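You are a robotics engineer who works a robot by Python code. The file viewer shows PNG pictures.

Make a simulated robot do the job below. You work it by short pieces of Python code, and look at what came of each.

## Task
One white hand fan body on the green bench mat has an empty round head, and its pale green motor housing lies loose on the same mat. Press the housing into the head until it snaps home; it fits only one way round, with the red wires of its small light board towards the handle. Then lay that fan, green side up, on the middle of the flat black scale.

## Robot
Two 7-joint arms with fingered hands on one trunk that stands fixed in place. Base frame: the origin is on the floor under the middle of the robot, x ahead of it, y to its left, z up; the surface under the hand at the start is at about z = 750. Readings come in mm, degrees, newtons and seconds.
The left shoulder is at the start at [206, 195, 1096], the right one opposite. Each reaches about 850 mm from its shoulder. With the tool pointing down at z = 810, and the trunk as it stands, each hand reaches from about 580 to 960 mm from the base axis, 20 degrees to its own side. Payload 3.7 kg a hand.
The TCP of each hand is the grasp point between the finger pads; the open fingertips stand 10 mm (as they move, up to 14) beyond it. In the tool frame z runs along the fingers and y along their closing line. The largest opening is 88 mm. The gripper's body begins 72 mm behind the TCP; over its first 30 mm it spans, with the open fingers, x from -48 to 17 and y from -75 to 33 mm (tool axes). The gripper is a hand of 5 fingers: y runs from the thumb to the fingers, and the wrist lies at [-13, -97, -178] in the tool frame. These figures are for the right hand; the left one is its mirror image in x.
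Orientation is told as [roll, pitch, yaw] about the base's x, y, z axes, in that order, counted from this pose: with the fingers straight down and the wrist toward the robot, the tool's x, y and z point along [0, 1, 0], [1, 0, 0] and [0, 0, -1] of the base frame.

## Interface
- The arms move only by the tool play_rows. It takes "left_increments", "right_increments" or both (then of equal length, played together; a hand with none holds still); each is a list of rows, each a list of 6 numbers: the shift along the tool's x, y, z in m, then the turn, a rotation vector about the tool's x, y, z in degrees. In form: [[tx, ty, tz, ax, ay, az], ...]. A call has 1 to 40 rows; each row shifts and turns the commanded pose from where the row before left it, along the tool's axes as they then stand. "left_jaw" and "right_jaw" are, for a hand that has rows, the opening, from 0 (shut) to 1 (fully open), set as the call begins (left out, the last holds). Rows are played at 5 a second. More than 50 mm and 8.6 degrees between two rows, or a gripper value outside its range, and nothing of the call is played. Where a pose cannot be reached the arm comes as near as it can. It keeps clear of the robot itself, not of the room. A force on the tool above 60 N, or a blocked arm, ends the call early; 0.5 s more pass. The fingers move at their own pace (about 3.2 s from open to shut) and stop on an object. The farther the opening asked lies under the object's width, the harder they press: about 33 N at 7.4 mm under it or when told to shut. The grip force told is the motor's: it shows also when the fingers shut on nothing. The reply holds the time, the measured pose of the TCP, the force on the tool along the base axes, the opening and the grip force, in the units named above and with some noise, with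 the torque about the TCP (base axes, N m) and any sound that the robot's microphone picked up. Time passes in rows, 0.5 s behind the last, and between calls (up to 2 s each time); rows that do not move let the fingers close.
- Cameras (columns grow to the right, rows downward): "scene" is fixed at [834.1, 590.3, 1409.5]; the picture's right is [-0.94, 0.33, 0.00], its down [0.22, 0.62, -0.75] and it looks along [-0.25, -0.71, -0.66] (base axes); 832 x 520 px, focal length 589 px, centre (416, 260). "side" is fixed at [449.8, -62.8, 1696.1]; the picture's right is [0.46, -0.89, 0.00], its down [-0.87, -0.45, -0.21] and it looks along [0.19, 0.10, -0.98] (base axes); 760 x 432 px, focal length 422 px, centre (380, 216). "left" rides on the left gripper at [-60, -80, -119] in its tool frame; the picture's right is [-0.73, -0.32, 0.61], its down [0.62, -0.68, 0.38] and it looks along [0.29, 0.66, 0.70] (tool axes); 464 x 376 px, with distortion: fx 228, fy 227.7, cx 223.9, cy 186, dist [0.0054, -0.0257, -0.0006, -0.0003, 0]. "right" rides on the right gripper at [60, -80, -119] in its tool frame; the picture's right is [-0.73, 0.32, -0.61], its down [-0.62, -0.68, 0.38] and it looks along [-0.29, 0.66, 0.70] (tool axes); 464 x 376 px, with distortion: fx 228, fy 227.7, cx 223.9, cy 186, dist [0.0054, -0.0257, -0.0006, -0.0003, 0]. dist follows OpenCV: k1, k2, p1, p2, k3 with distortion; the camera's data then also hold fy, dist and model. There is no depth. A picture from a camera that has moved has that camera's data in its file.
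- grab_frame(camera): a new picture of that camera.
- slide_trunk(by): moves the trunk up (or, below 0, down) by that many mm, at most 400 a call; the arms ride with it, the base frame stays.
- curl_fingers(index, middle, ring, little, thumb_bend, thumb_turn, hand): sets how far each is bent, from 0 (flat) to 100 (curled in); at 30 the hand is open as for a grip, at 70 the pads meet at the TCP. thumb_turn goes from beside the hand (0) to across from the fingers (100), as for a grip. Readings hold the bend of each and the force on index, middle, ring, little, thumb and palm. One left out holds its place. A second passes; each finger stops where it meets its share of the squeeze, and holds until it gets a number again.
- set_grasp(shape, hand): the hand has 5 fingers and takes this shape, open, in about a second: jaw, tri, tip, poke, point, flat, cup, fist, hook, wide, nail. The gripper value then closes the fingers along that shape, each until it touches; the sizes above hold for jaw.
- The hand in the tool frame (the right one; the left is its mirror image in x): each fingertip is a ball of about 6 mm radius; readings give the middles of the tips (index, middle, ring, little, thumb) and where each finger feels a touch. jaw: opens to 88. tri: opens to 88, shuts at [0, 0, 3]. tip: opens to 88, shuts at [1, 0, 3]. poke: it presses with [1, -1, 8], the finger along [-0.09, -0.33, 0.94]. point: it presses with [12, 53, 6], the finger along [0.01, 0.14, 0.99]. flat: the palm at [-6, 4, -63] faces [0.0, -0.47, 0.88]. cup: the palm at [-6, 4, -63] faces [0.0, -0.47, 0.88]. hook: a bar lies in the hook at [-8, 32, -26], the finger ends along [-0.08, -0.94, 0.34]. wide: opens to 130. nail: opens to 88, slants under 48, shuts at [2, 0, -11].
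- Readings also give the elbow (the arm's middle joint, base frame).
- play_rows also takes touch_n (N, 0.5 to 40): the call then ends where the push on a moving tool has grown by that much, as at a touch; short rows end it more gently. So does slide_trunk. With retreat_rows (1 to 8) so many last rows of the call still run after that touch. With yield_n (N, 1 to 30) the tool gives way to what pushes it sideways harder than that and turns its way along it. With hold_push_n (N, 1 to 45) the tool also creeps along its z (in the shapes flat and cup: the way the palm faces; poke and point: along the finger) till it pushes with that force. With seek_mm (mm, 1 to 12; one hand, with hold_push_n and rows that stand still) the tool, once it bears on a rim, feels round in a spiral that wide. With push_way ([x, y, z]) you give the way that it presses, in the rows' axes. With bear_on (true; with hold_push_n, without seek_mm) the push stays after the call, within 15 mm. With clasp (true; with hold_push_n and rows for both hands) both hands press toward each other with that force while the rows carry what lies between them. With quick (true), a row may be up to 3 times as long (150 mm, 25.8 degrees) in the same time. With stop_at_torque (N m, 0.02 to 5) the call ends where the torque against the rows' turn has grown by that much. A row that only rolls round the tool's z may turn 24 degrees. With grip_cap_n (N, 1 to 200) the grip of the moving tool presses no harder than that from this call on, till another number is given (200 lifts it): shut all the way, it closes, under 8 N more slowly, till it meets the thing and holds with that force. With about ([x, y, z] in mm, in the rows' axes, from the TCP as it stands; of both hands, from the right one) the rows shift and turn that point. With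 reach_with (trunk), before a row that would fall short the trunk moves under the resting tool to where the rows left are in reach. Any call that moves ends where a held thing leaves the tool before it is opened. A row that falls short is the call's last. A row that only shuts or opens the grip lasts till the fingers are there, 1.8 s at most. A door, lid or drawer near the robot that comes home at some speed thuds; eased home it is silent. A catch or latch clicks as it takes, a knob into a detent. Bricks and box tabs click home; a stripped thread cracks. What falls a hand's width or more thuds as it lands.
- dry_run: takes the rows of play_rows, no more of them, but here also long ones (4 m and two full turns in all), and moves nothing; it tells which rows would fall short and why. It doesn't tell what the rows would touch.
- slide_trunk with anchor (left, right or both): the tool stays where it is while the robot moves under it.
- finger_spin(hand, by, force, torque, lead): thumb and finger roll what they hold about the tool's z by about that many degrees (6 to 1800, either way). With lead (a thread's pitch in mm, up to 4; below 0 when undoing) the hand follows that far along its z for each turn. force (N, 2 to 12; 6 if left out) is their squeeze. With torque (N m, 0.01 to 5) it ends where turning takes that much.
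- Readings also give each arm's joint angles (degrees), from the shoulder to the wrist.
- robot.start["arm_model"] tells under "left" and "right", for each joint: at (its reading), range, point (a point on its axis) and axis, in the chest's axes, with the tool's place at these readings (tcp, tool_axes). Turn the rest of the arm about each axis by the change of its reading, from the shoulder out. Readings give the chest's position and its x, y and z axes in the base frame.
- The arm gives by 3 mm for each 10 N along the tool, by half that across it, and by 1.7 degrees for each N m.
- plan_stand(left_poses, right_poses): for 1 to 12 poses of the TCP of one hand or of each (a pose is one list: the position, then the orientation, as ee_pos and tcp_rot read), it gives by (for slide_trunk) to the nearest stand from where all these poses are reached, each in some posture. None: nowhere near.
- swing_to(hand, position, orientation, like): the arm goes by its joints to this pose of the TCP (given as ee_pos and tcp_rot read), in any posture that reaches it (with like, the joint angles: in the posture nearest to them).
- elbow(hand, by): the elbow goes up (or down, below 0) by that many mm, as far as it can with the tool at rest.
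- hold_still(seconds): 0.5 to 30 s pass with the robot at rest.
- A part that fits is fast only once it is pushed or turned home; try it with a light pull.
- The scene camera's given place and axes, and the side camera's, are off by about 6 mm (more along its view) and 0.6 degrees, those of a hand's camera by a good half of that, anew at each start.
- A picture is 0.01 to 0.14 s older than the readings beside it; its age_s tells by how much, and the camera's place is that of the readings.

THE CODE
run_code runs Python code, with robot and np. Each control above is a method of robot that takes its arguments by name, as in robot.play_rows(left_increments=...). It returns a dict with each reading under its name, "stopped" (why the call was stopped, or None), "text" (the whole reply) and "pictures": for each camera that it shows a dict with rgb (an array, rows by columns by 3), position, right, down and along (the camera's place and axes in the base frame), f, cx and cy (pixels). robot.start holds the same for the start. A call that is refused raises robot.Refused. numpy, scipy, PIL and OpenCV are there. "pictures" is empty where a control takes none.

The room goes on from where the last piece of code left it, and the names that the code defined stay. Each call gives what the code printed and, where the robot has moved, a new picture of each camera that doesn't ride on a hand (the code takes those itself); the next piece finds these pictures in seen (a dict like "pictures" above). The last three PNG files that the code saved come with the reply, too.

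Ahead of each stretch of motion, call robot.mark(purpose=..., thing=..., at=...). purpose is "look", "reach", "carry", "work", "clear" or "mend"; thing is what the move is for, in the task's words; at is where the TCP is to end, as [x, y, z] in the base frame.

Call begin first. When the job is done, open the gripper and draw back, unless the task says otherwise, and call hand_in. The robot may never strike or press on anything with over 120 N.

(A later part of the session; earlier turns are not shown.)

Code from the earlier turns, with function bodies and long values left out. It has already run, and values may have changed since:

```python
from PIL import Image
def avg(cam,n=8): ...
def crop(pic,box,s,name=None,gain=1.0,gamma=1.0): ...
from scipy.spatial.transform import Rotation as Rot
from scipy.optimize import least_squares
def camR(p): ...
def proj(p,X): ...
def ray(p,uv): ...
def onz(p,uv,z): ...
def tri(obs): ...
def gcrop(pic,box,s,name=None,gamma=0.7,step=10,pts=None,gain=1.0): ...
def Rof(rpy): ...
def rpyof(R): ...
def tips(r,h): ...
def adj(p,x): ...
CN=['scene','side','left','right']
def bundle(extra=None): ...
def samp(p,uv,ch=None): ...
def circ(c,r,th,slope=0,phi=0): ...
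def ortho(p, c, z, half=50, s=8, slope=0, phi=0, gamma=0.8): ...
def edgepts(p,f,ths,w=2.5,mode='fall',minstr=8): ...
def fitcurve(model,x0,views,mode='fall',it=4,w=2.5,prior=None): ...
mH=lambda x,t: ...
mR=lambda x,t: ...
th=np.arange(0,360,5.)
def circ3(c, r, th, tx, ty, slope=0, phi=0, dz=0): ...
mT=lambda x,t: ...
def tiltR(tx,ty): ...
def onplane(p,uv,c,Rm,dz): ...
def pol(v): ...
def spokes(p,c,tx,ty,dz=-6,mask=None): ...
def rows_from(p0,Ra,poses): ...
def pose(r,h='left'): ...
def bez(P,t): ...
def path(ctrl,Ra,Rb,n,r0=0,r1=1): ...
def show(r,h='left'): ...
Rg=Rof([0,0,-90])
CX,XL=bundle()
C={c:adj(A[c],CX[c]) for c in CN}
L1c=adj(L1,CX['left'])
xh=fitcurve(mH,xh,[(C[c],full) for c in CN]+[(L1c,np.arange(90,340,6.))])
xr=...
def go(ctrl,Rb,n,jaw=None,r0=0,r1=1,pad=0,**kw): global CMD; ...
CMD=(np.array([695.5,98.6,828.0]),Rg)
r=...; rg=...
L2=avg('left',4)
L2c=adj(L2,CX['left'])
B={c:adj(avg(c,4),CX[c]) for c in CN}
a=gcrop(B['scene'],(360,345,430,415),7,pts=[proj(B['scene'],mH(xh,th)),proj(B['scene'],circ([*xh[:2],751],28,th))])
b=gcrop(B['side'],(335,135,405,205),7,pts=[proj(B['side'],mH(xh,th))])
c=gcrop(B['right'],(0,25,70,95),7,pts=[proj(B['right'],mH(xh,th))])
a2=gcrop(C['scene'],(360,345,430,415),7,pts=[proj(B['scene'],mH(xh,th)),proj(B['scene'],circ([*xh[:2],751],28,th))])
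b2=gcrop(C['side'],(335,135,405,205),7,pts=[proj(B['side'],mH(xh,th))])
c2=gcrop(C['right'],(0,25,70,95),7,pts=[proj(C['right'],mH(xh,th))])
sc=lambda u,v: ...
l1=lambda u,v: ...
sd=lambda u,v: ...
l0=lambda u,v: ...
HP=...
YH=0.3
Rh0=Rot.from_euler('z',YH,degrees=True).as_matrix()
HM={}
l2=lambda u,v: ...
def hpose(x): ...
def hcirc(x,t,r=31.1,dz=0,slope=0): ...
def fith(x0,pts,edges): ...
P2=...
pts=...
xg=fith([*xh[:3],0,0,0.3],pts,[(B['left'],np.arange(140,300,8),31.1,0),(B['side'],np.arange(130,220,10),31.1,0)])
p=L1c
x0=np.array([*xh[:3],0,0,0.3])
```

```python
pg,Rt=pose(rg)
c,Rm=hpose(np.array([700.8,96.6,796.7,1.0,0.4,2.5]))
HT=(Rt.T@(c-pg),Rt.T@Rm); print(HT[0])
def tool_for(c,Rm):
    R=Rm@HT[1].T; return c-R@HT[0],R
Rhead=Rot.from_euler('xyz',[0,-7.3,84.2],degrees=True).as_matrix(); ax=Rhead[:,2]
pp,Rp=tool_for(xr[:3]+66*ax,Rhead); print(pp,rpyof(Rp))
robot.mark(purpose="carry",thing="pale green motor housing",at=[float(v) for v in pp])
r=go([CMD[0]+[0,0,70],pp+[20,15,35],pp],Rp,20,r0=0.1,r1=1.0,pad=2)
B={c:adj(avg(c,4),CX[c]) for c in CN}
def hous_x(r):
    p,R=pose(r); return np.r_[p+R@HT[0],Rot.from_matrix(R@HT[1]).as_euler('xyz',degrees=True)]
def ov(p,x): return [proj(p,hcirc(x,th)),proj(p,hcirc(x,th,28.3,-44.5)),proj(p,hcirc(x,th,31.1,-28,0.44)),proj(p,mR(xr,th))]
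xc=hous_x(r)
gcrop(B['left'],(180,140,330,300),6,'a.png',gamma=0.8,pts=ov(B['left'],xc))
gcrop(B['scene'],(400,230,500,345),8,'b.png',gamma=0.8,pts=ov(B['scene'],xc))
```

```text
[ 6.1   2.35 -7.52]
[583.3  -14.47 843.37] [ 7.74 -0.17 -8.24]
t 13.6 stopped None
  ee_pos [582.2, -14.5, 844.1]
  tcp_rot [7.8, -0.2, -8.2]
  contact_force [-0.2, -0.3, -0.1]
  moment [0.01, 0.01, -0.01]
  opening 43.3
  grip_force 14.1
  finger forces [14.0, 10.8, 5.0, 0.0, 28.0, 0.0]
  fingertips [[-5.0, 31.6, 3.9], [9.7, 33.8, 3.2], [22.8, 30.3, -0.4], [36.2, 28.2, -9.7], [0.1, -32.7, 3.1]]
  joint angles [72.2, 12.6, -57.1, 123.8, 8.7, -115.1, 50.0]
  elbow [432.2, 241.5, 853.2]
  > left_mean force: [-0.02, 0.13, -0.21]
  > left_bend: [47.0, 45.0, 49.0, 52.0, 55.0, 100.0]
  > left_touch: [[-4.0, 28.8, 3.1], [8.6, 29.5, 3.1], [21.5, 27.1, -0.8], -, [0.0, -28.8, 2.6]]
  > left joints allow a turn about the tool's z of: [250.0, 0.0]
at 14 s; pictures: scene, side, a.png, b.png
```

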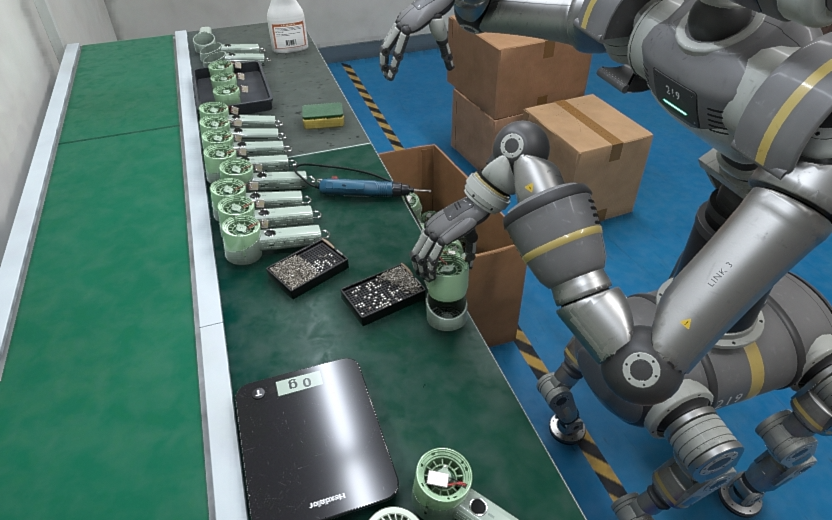

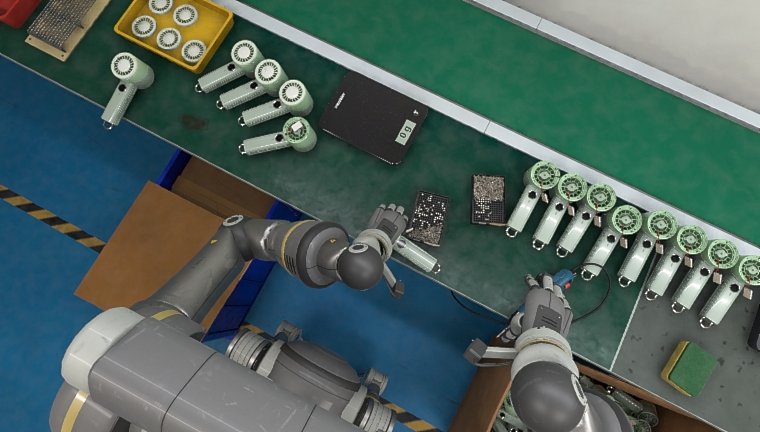

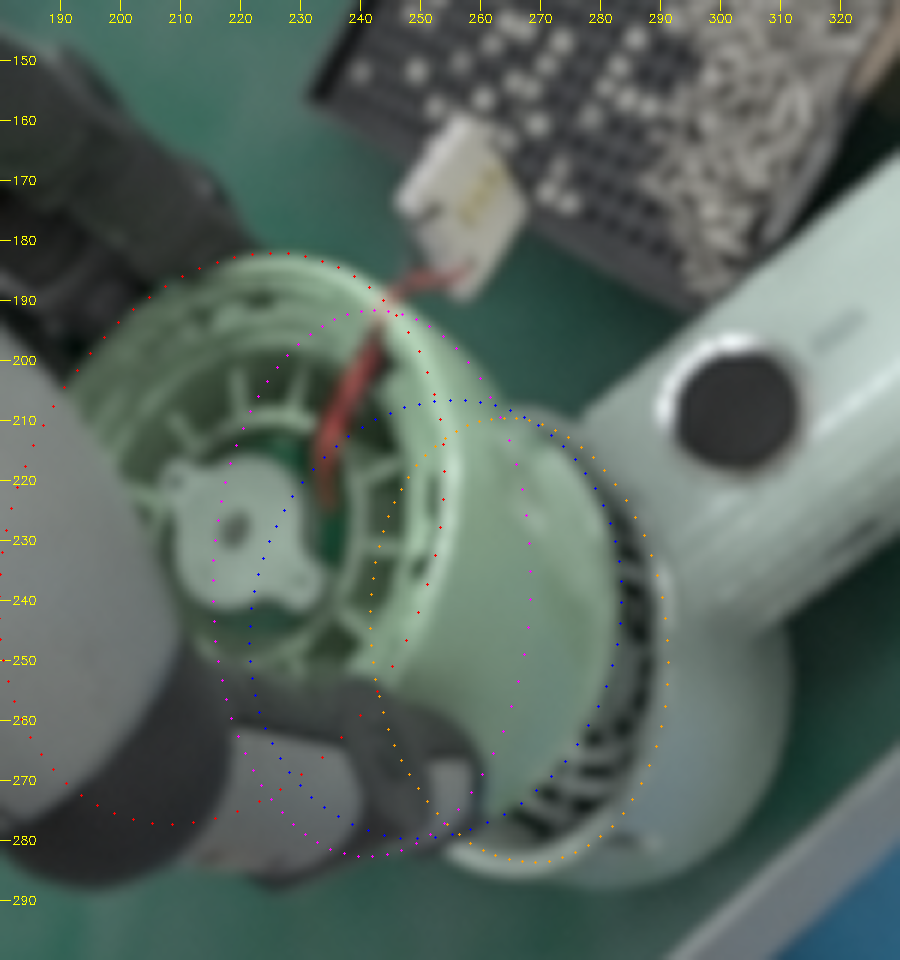

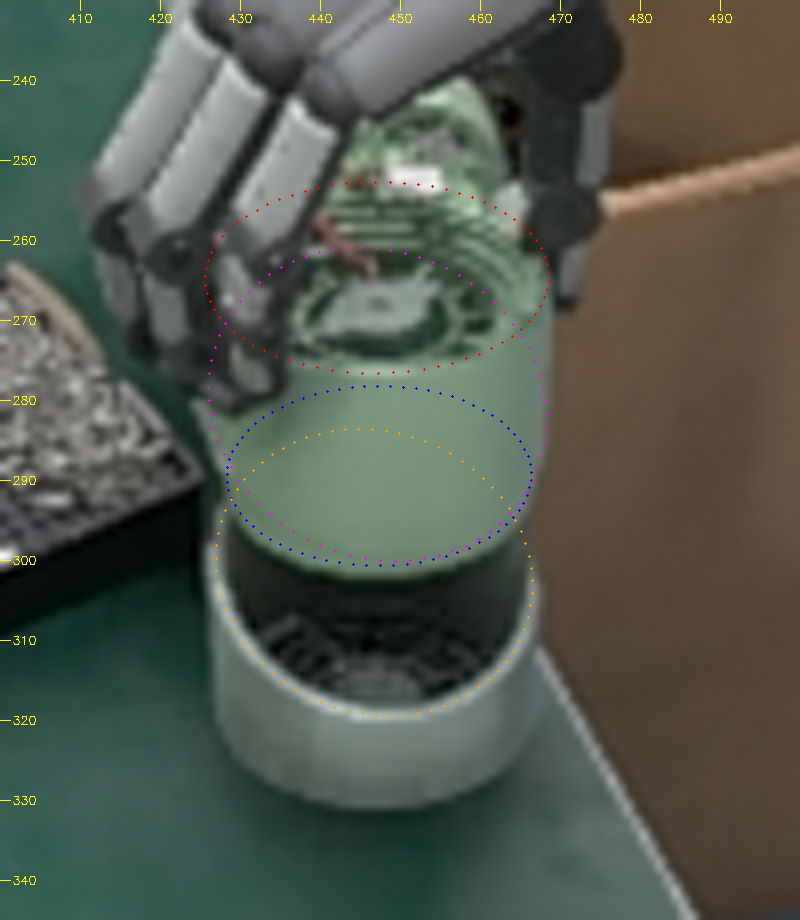

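```python
rp=r
gcrop(B['left'],(180,150,320,295),7,'a.png',gamma=1.0)
gcrop(B['scene'],(415,245,485,335),11,'b.png',gamma=0.8)
gcrop(B['right'],(0,30,130,200),6,'c.png',gamma=0.7,pts=ov(B['right'],xc))
```

```text
at 14 s; pictures: a.png, b.png, c.png
```

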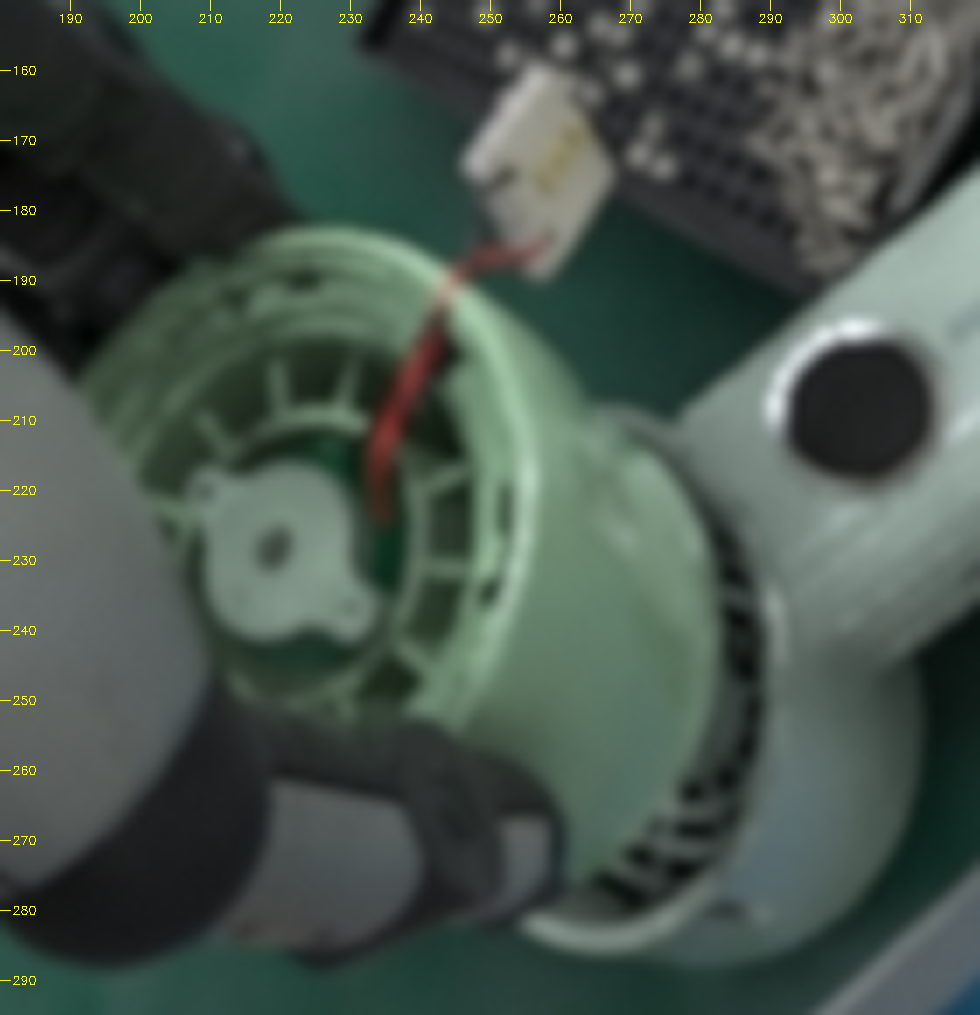

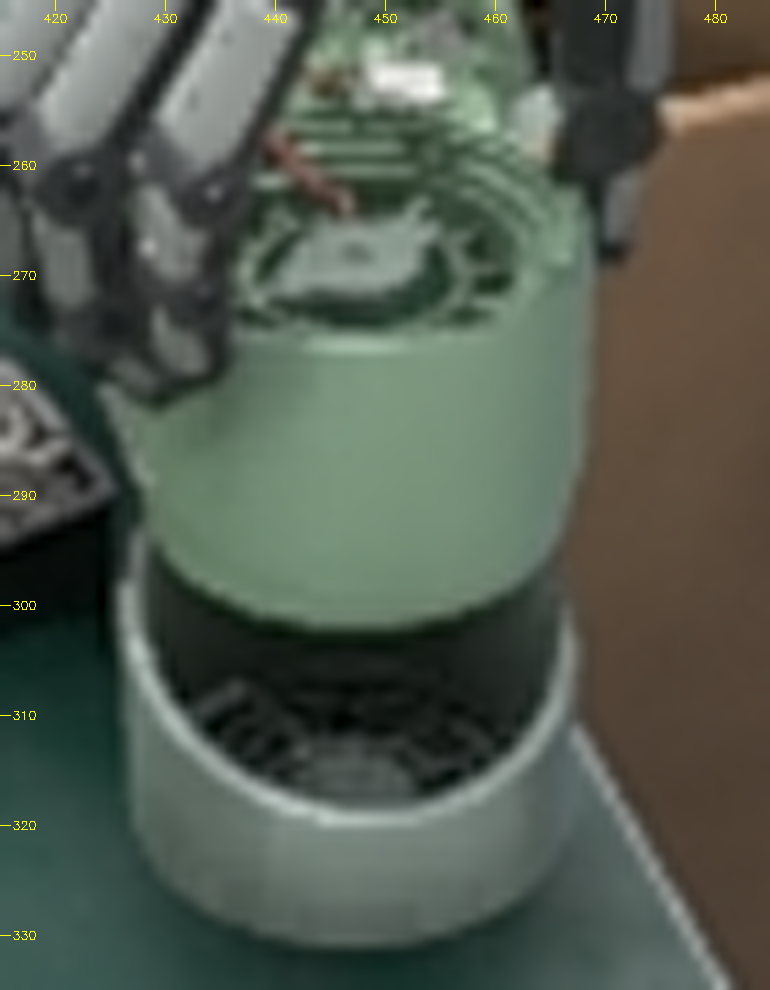

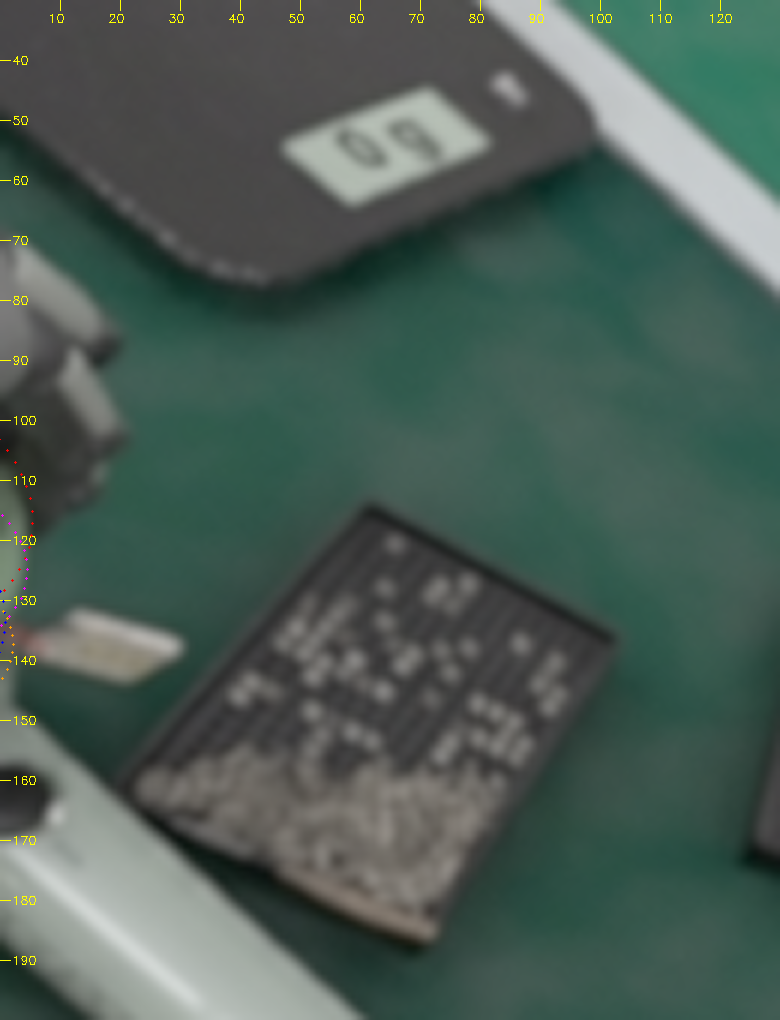

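```python
def refine(p,known,rimths=None):
    x=np.zeros(6)
    for it in range(3):
        e=edgepts(adj(p,x),lambda t:mR(xr,t),np.array(rimths,float),2,'ridge') if rimths is not None else []
        def res(y):
            q=adj(p,y); o=[y/np.array([.7,.7,.7,.15,.15,.15])]
            o+=[(proj(q,X)[0]-uv)/0.5 for X,uv in known]
            if e: o.append(((proj(q,mR(xr,np.array([a[0] for a in e])))-np.array([a[1] for a in e]))*np.array([a[2] for a in e])).sum(1)/0.8)
            return np.concatenate(o)
        s=least_squares(res,x,loss='soft_l1'); x=s.x
    print('cam',x,s.fun[6:]); return adj(p,x)
print(proj(B['left'],[XL['btn'],XL['scr']]),l2(860,410))
L3=refine(B['left'],[(XL['btn'],l2(860,410))],np.r_[np.arange(130,175,6),np.arange(205,240,6),np.arange(285,305,6)])
P3={'mot':l2(274,549),'e1':l2(351,607),'e2':l2(208,487),'k1':l2(234,299),'k2':l2(304,281),'k3':l2(505,510),'k4':l2(489,593),'bf':l2(545,68),'bn':l2(474,162)}
pts=[(L3,k,uv) for k,uv in P3.items()]+[(B['scene'],'mot',(415+355/11,245+253/11)),(B['right'],'bf',(177/6,30+646/6)),(B['right'],'bn',(76/6,30+616/6))]
x3=fith(xc,pts,[(L3,np.arange(150,290,8),31.1,0),(L3,np.arange(100,190,8),28.3,-44.5),(B['scene'],np.arange(-50,20,10),31.1,0)])
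c,Rm=hpose(x3)
print('top in head frame',Rhead.T@(c-xr[:3]),'bottom',Rhead.T@(c-44.5*Rm[:,2]-xr[:3]),'rot',Rot.from_matrix(Rhead.T@Rm).as_euler('xyz',degrees=True))
def headov(p):
    hx=np.r_[xr[:3],0,-7.3,84.2]
    line=np.array([xr[:3]+Rhead@np.array([-d,0,8.2]) for d in np.arange(30,130,4)])
    return np.vstack([proj(p,hcirc(hx,th,31,-31)),proj(p,line)])
gcrop(L3,(180,90,420,300),4,'a.png',gamma=0.8,pts=ov(L3,x3)+[headov(L3)])
gcrop(B['scene'],(415,245,485,335),11,'b.png',gamma=0.8,pts=ov(B['scene'],x3)+[headov(B['scene'])])
```

```text
[[303.77 207.67]
 [240.68 152.24]] (302.8571428571429, 208.57142857142856)
cam [-0.1   0.1  -0.02 -0.01  0.   -0.02] [ 2.01 -2.08 -1.94 -1.26 -0.7  -0.2   0.49  0.99  1.3   1.49 -1.07 -0.57
 -0.07 -0.63 -1.32 -1.06 -0.62 -0.43]
housing [584.8  -10.27 851.63  -1.31  -9.43  85.24] rms 0.49 sd [0.28 0.16 0.34 0.34 0.28 0.28] [17, 11, 7]
[-0.06 -0.22 -0.2   0.67  0.36 -0.34  0.56  0.53 -0.74 -0.11 -0.16  0.43
  0.1   0.13 -0.06  0.31  0.06  0.32 -0.1  -0.43  0.52 -0.5   1.4  -0.41]
top in head frame [-0.59  1.47 66.05] bottom [ 1.08  0.58 21.59] rot [-1.18 -2.13  1.03]
at 14 s; pictures: a.png, b.png
```

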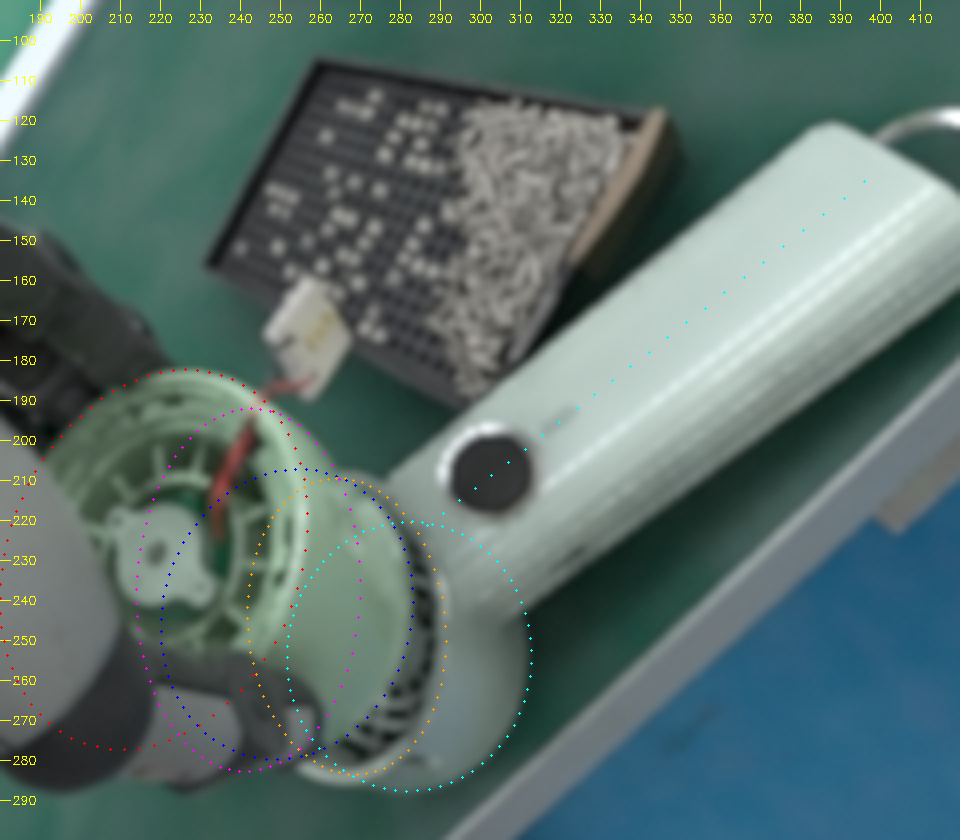

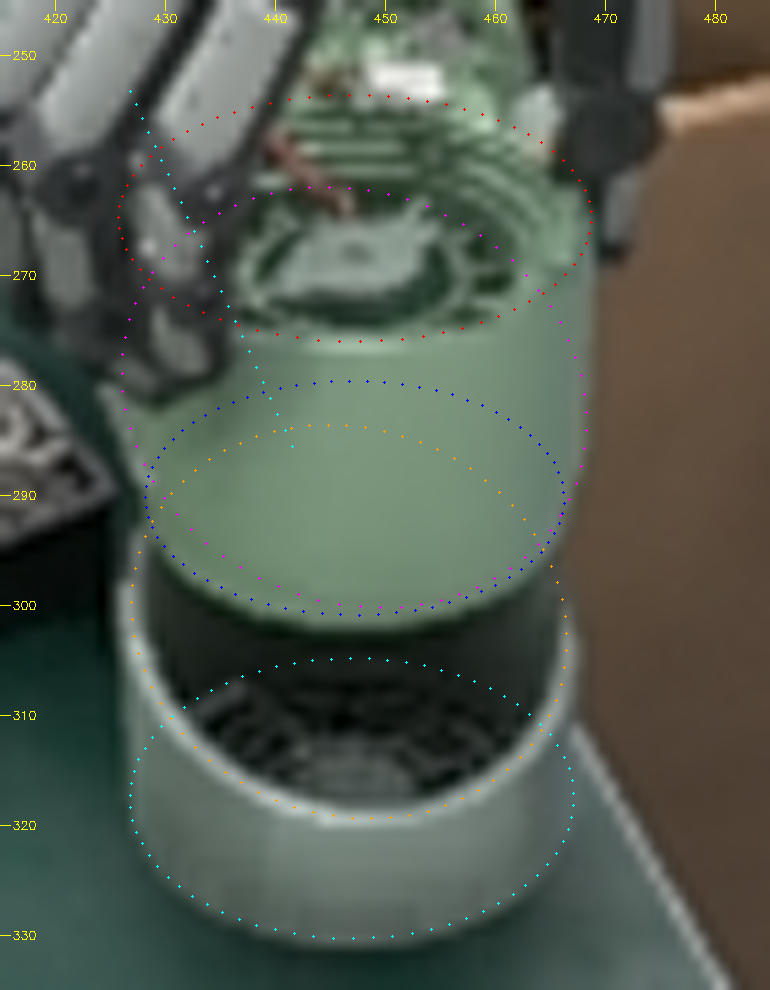

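```python
p,R=pose(rp)
c=xr[:3]+Rhead@np.array([-0.2,1.2,65.8]); Rm=Rhead@Rot.from_euler('xyz',[-0.8,-1.3,0.8],degrees=True).as_matrix()
HT=(R.T@(c-p),R.T@Rm); print(HT[0])
CMD=(0.5*(p+CMD[0]),R)
ps=[tool_for(xr[:3]+Rhead@np.array([dx,0,h]),Rhead) for dx,h in [(0.9,63),(0.9,59),(0.8,55),(0.7,51),(0.5,47),(0.2,43),(0,39.5),(-0.2,36.5),(-0.3,34),(-0.3,32.5),(-0.3,31.2),(-0.3,30)]]
rows=rows_from(*CMD,ps)
d=robot.dry_run(left_increments=rows); print(d['text'])
if 'every row is in reach' in d['text']:
    robot.mark(purpose="work",thing="motor housing into the fan's head",at=[float(v) for v in ps[-1][0]])
    r=robot.play_rows(left_increments=rows,touch_n=5); show(r); CMD=ps[-1]
    B={c:adj(avg(c,4),CX[c]) for c in CN}
    xc=hous_x(r); print(Rhead.T@(xc[:3]-xr[:3]))
    a=gcrop(B['left'],(180,140,340,300),5,gamma=0.9); b=gcrop(B['left'],(180,140,340,300),5,gamma=0.9,pts=ov(B['left'],xc)+[headov(B['left'])])
    Image.fromarray(np.hstack([a,b])).save('a.png')
    a=gcrop(B['scene'],(410,245,485,340),9,gamma=0.8);b=gcrop(B['scene'],(410,245,485,340),9,gamma=0.8,pts=ov(B['scene'],xc)+[headov(B['scene'])])
    Image.fromarray(np.hstack([a,b])).save('b.png')
```

```text
[ 5.94  2.24 -6.58]
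every row is in reach
left fingertips at the last pose, as now bent (base frame): [[614.0, -19.0, 803.0], [619.0, -4.0, 806.0], [617.0, 9.0, 810.0], [617.0, 20.0, 822.0], [552.0, -4.0, 805.0]]
t 16.5 stopped None
  ee_pos [585.0, -8.8, 808.5]
  tcp_rot [6.5, 0.4, -8.7]
  contact_force [-0.4, 0.1, 0.1]
  moment [-0.03, 0.01, 0.02]
  opening 53.2
  grip_force 26.8
  finger forces [4.2, 5.1, 2.2, 0.1, 9.6, 0.0]
  fingertips [[-5.0, 31.6, 3.9], [9.0, 33.8, 4.3], [22.8, 30.3, -0.4], [36.2, 28.2, -9.7], [0.8, -34.2, 3.2]]
  joint angles [68.8, 15.5, -58.1, 122.3, 8.3, -108.6, 50.9]
  elbow [414.1, 261.3, 842.7]
  > left_bend: [46.0, 45.0, 48.0, 52.0, 47.0, 100.0]
  > left_touch: [[-3.0, 28.5, 2.8], [8.3, 29.6, 3.9], [20.5, 26.3, -1.3], -, [0.5, -28.8, 2.3]]
  > left joints allow a turn about the tool's z of: [250.0, -10.0]
[ 1.3  -1.14 29.58]
at 16 s; pictures: scene, side, a.png, b.png
```

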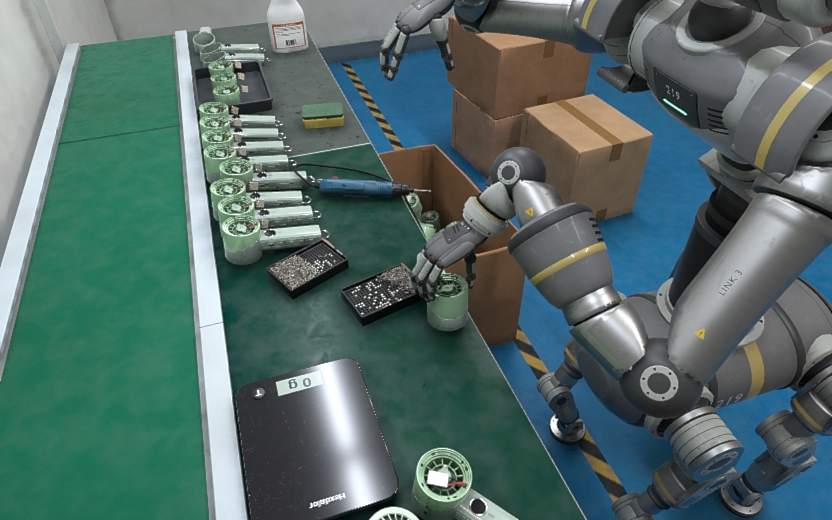

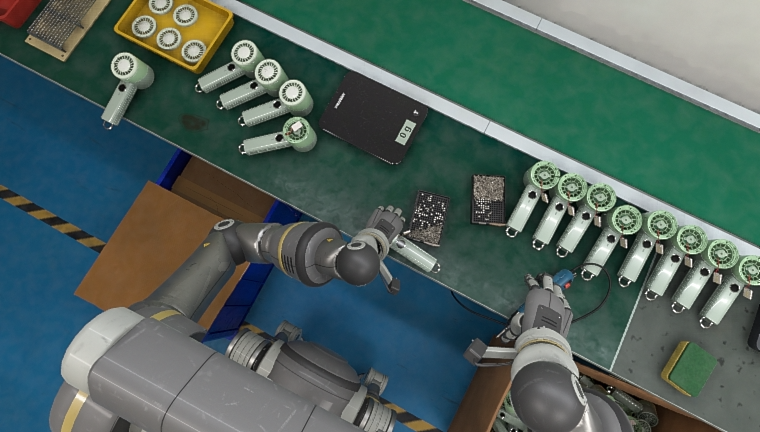

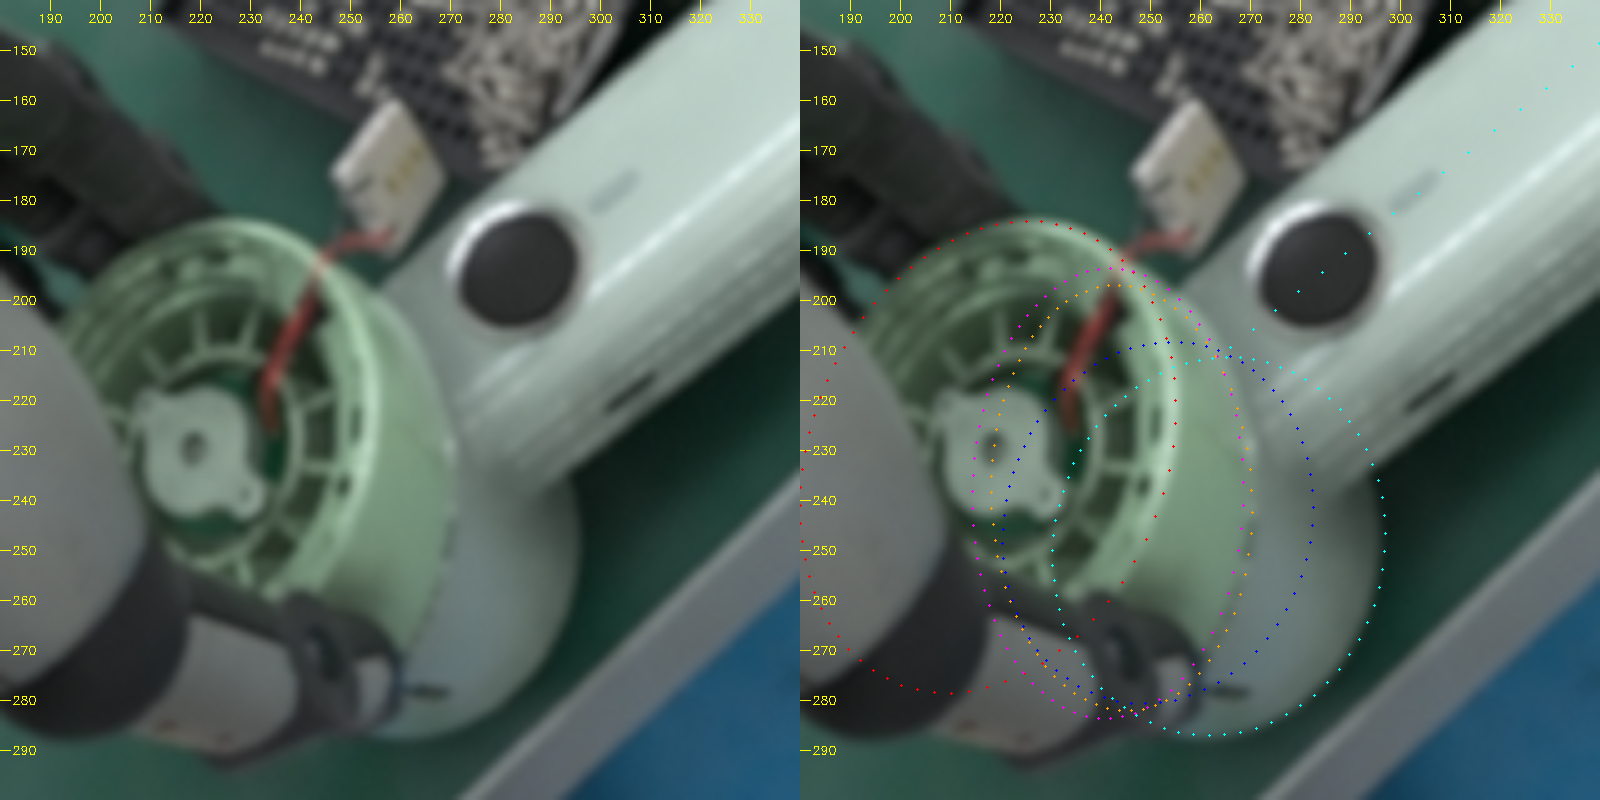

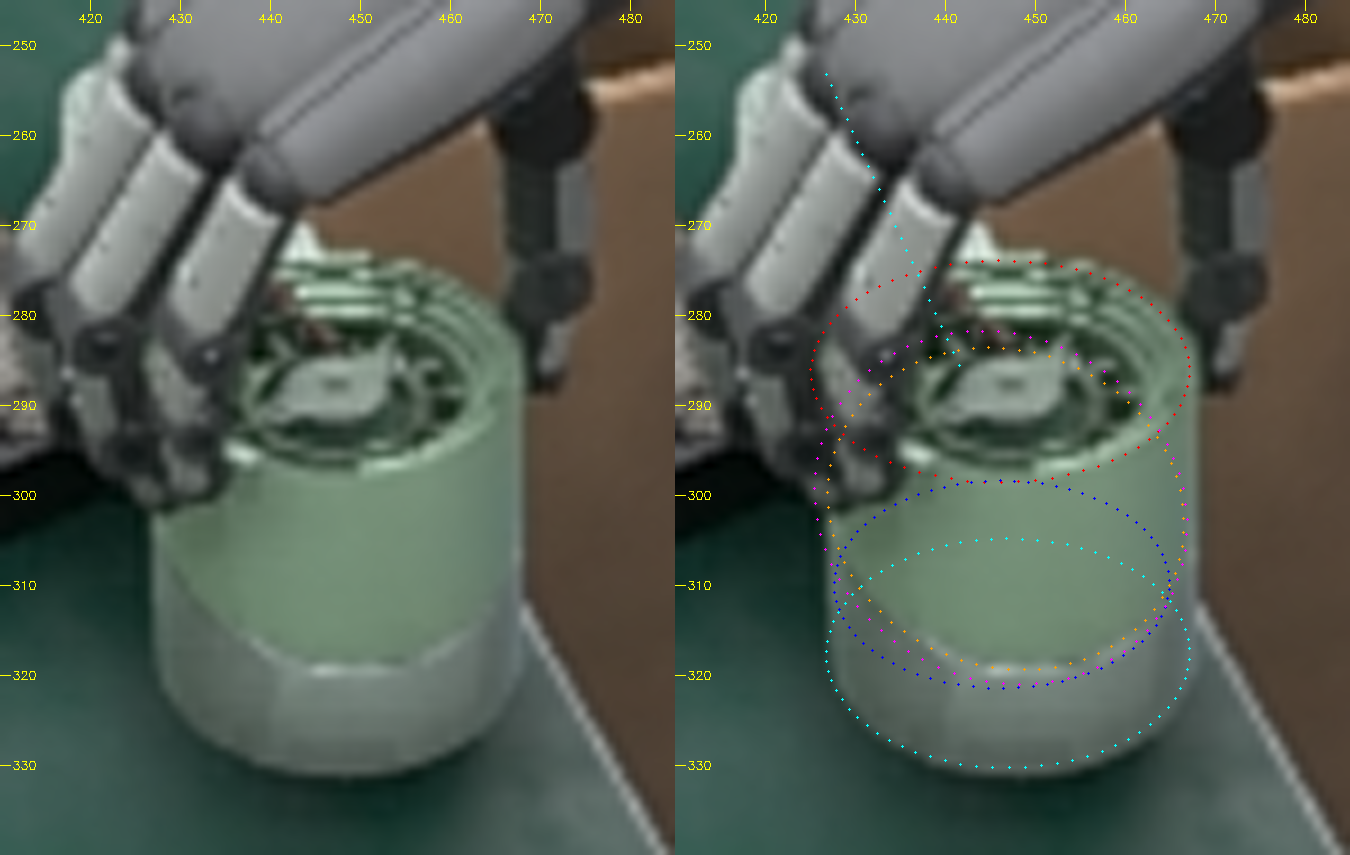

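```python
piv=xr[:3]+Rhead@np.array([-30,0,-31.3]); side_ax=Rhead[:,1]; print(piv)
p,R=pose(r); CMD=(p,R)
ps=[]
for i in range(1,7):
    u=i/6; s=u*u*(3-2*u)
    Q=Rot.from_rotvec(side_ax*np.radians(7.3*s)).as_matrix()
    ps.append((piv+Q@(p-1.2*min(1,2*u)*ax-piv),Q@R))
print(ps[-1][0],rpyof(ps[-1][1]))
robot.mark(purpose="work",thing="press the motor housing into the head",at=[float(v) for v in ps[-1][0]-[0,0,3]])
r=robot.play_rows(left_increments=rows_from(*CMD,ps)+[[0.]*6]*2,touch_n=14); show(r); CMD=ps[-1]
def look(r,nm=''):
    global B
    B={c:adj(avg(c,4),CX[c]) for c in CN}
    a=gcrop(B['left'],(180,140,340,300),5,gamma=0.9)
    b=gcrop(B['scene'],(405,240,495,340),8,gamma=0.8)
    Image.fromarray(np.hstack([a,b])).save('a.png')
look(r)
```

```text
[584.56 -27.13 751.33]
[585.72  -1.72 804.51] [-0.79  0.03 -8.73]
t 18.6 stopped None
  ee_pos [584.2, -2.7, 806.2]
  tcp_rot [-0.9, 0.4, -8.8]
  contact_force [1.3, 0.3, 2.4]
  moment [0.0, 0.0, 0.02]
  opening 47.5
  grip_force 9.1
  finger forces [6.1, 6.3, 3.0, 0.1, 13.1, 0.0]
  fingertips [[-5.1, 32.5, 2.7], [9.0, 33.8, 4.3], [22.8, 30.3, -0.4], [36.2, 28.2, -9.7], [-0.8, -32.6, 2.4]]
  joint angles [64.9, 18.8, -53.3, 124.9, 11.9, -102.5, 52.0]
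  elbow [397.1, 276.9, 835.0]
  > left_mean force: [0.21, 0.54, 3.3]
  > left_bend: [46.0, 44.0, 48.0, 52.0, 53.0, 100.0]
  > left_touch: [[-3.1, 28.5, 2.8], [9.3, 30.6, 3.5], [21.3, 27.6, -0.9], -, [-0.9, -28.6, 1.7]]
  > left joints allow a turn about the tool's z of: [240.0, -20.0]
at 19 s; pictures: scene, side, a.png
```

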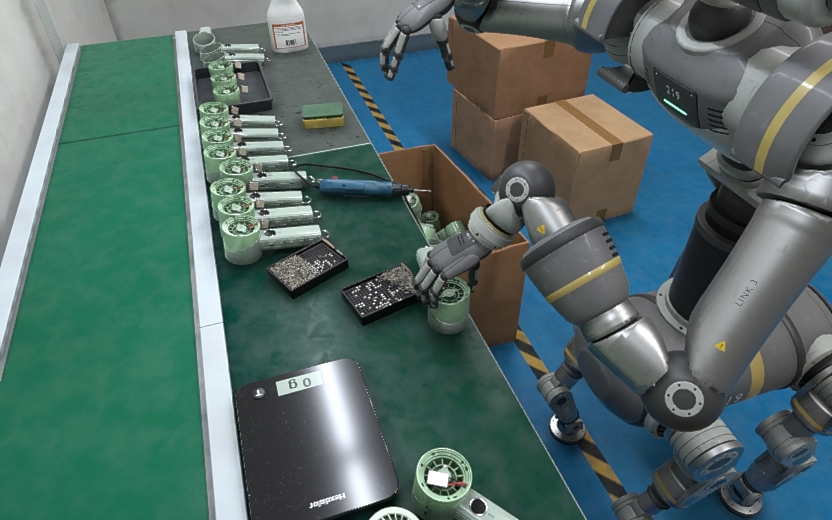

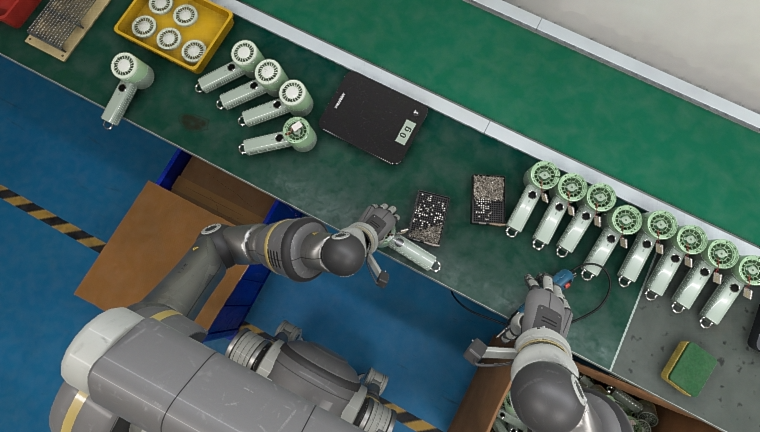

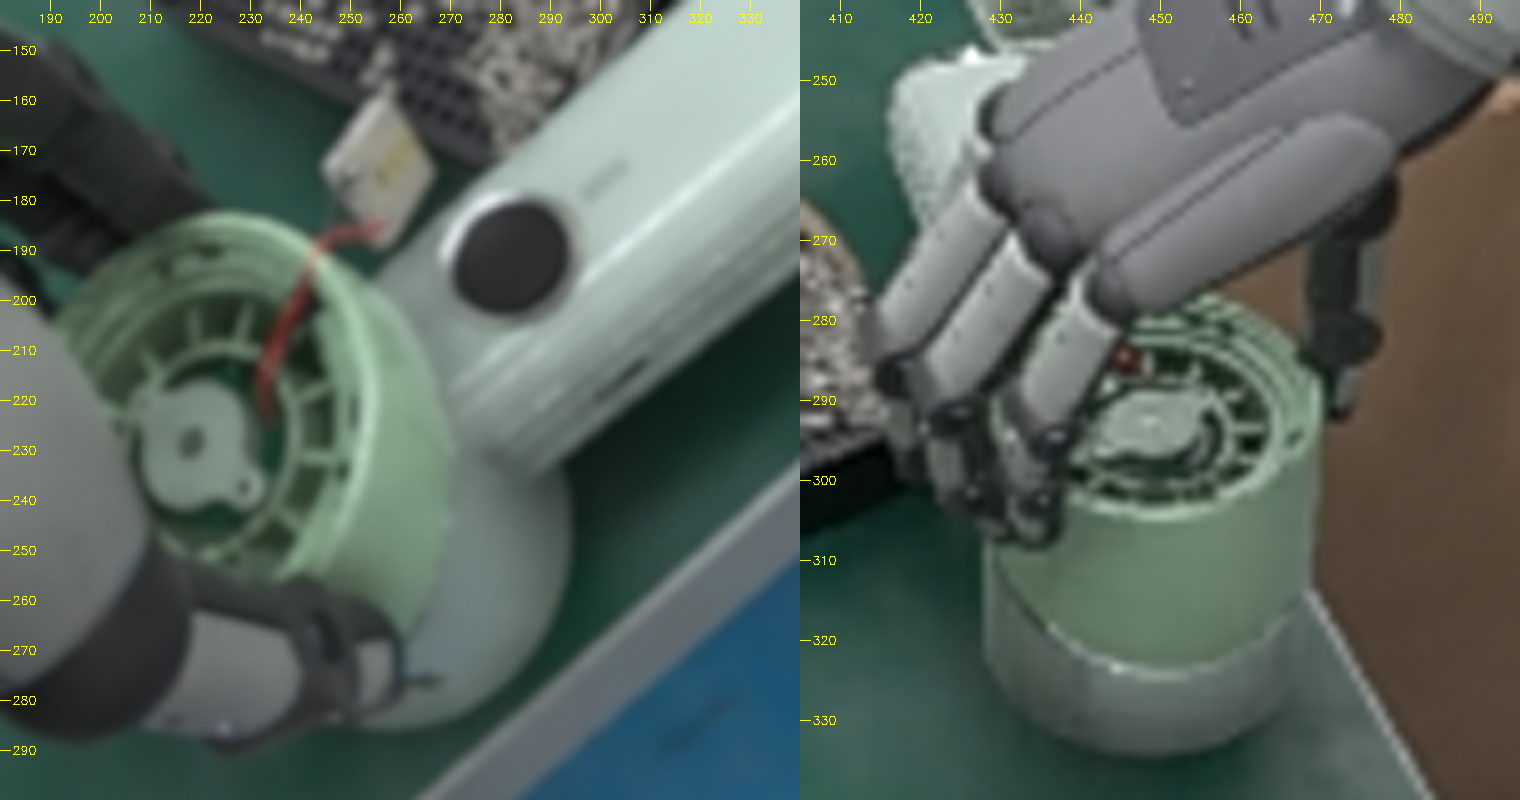

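```python
p,R=pose(r)
dn=R.T@np.array([0,0,-1.0])/1000
rows=[[0.]*6]+[[*map(float,dn*1.0),0.,0.,0.]]*9+[[0.]*6]*2
r=robot.play_rows(left_increments=rows,left_jaw=0.35,touch_n=28); show(r)
look(r)
```

```text
t 21.1 stopped None
  ee_pos [584.3, -1.9, 802.5]
  tcp_rot [-0.9, 0.0, -8.7]
  contact_force [-1.0, 2.3, 18.1]
  moment [0.03, 0.09, 0.02]
  opening 42.2
  grip_force 32.4
  finger forces [15.1, 13.0, 5.6, 0.0, 33.9, 0.1]
  fingertips [[-5.3, 31.4, 3.2], [9.8, 34.0, 2.5], [24.3, 29.9, -0.4], [36.2, 28.2, -9.7], [-0.3, -32.3, 1.7]]
  joint angles [64.4, 19.0, -53.3, 124.7, 11.5, -101.6, 52.0]
  elbow [390.6, 281.4, 834.2]
  > left_mean force: [-1.01, 2.21, 17.15]
  > left_bend: [47.0, 45.0, 49.0, 52.0, 55.0, 100.0]
  > left_touch: [[-3.6, 29.5, 2.6], [8.5, 30.9, 2.7], [22.0, 27.2, -0.9], -, [-0.5, -29.5, 1.9]]
  > left joints allow a turn about the tool's z of: [240.0, -20.0]
  > heard: snap
at 21 s; pictures: scene, side, a.png
```

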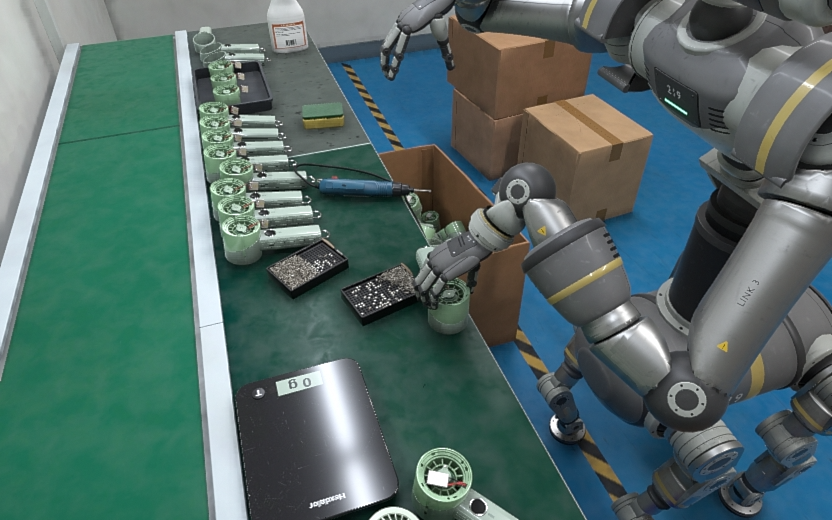

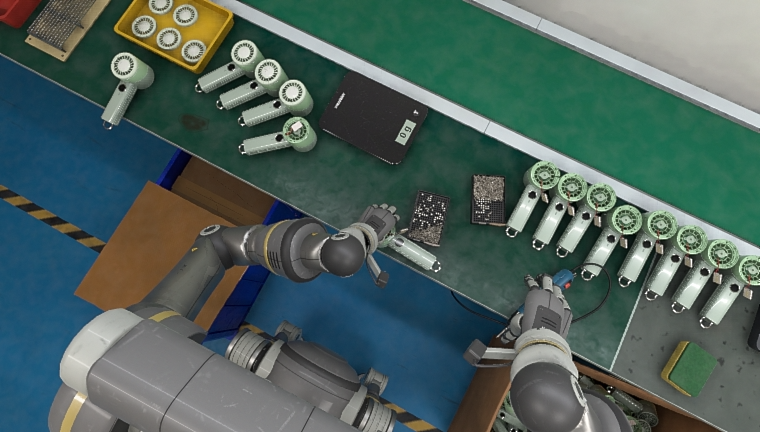

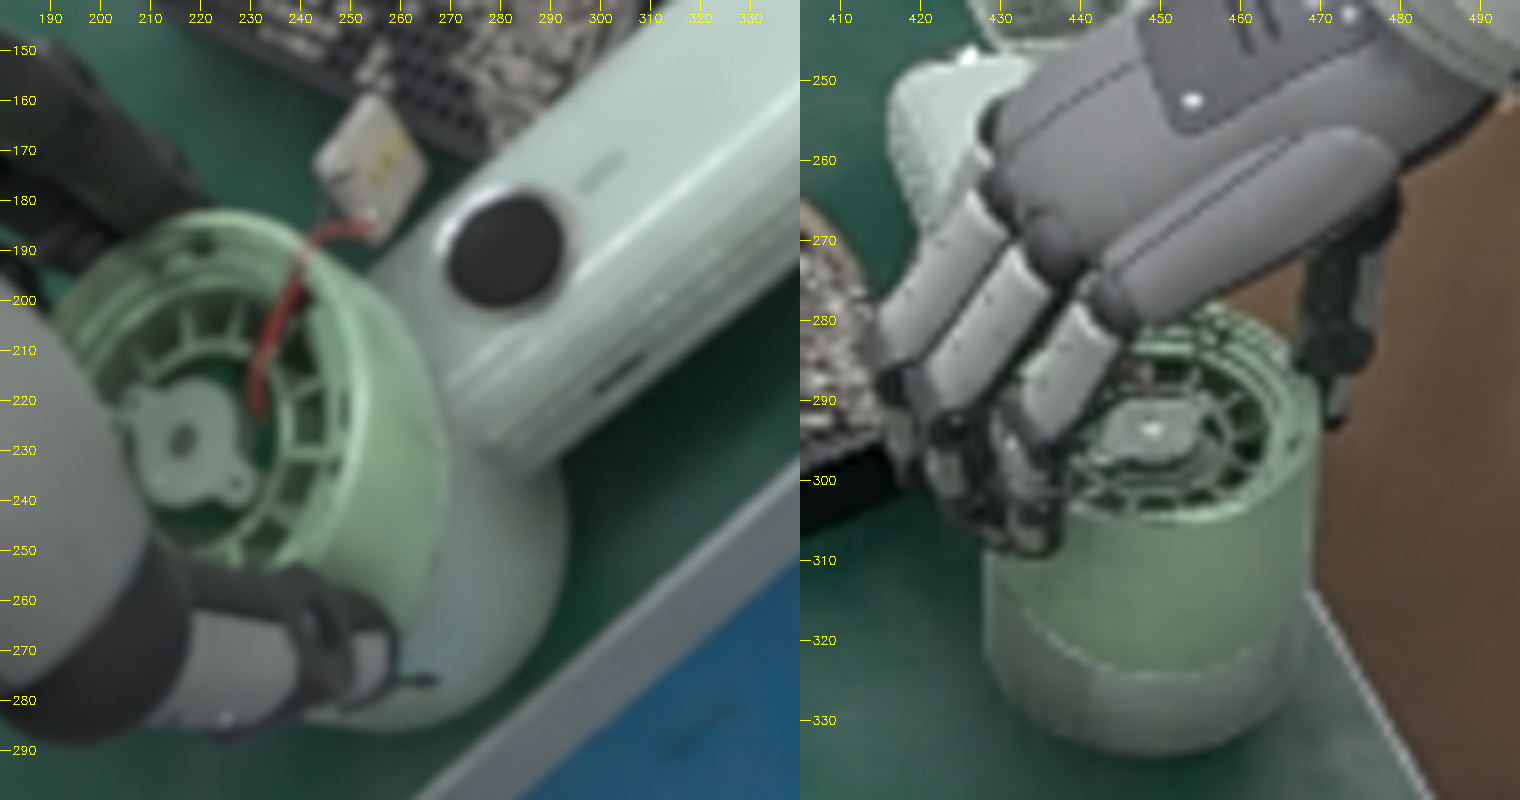

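```python
rs=r
CMD=(p-[0,0,10.0],R)
robot.mark(purpose="carry",thing="assembled fan",at=[584.2,-2.7,822])
r=go([[584.2,-2.7,822]],R,6,pad=2)
look(r)
```

```text
t 23.0 stopped None
  ee_pos [583.9, -1.6, 821.5]
  tcp_rot [-0.8, 0.2, -8.7]
  contact_force [-0.1, 0.2, -1.7]
  moment [0.05, -0.02, 0.0]
  opening 41.8
  grip_force 33.3
  finger forces [15.6, 13.1, 6.1, 0.0, 32.9, 0.0]
  fingertips [[-5.3, 31.4, 3.2], [9.8, 34.0, 2.5], [23.5, 30.3, -0.1], [36.2, 28.2, -9.7], [-0.3, -32.3, 1.7]]
  joint angles [66.8, 18.4, -52.7, 126.2, 13.5, -105.1, 52.3]
  elbow [405.7, 276.3, 839.3]
  > left_mean force: [0.02, 0.04, -1.34]
  > left_bend: [47.0, 45.0, 49.0, 52.0, 55.0, 100.0]
  > left_touch: [[-3.5, 29.6, 3.1], [9.5, 30.5, 3.5], [21.5, 27.5, -1.1], -, [-0.4, -28.6, 1.9]]
  > left joints allow a turn about the tool's z of: [250.0, -20.0]
at 23 s; pictures: scene, side, a.png
```

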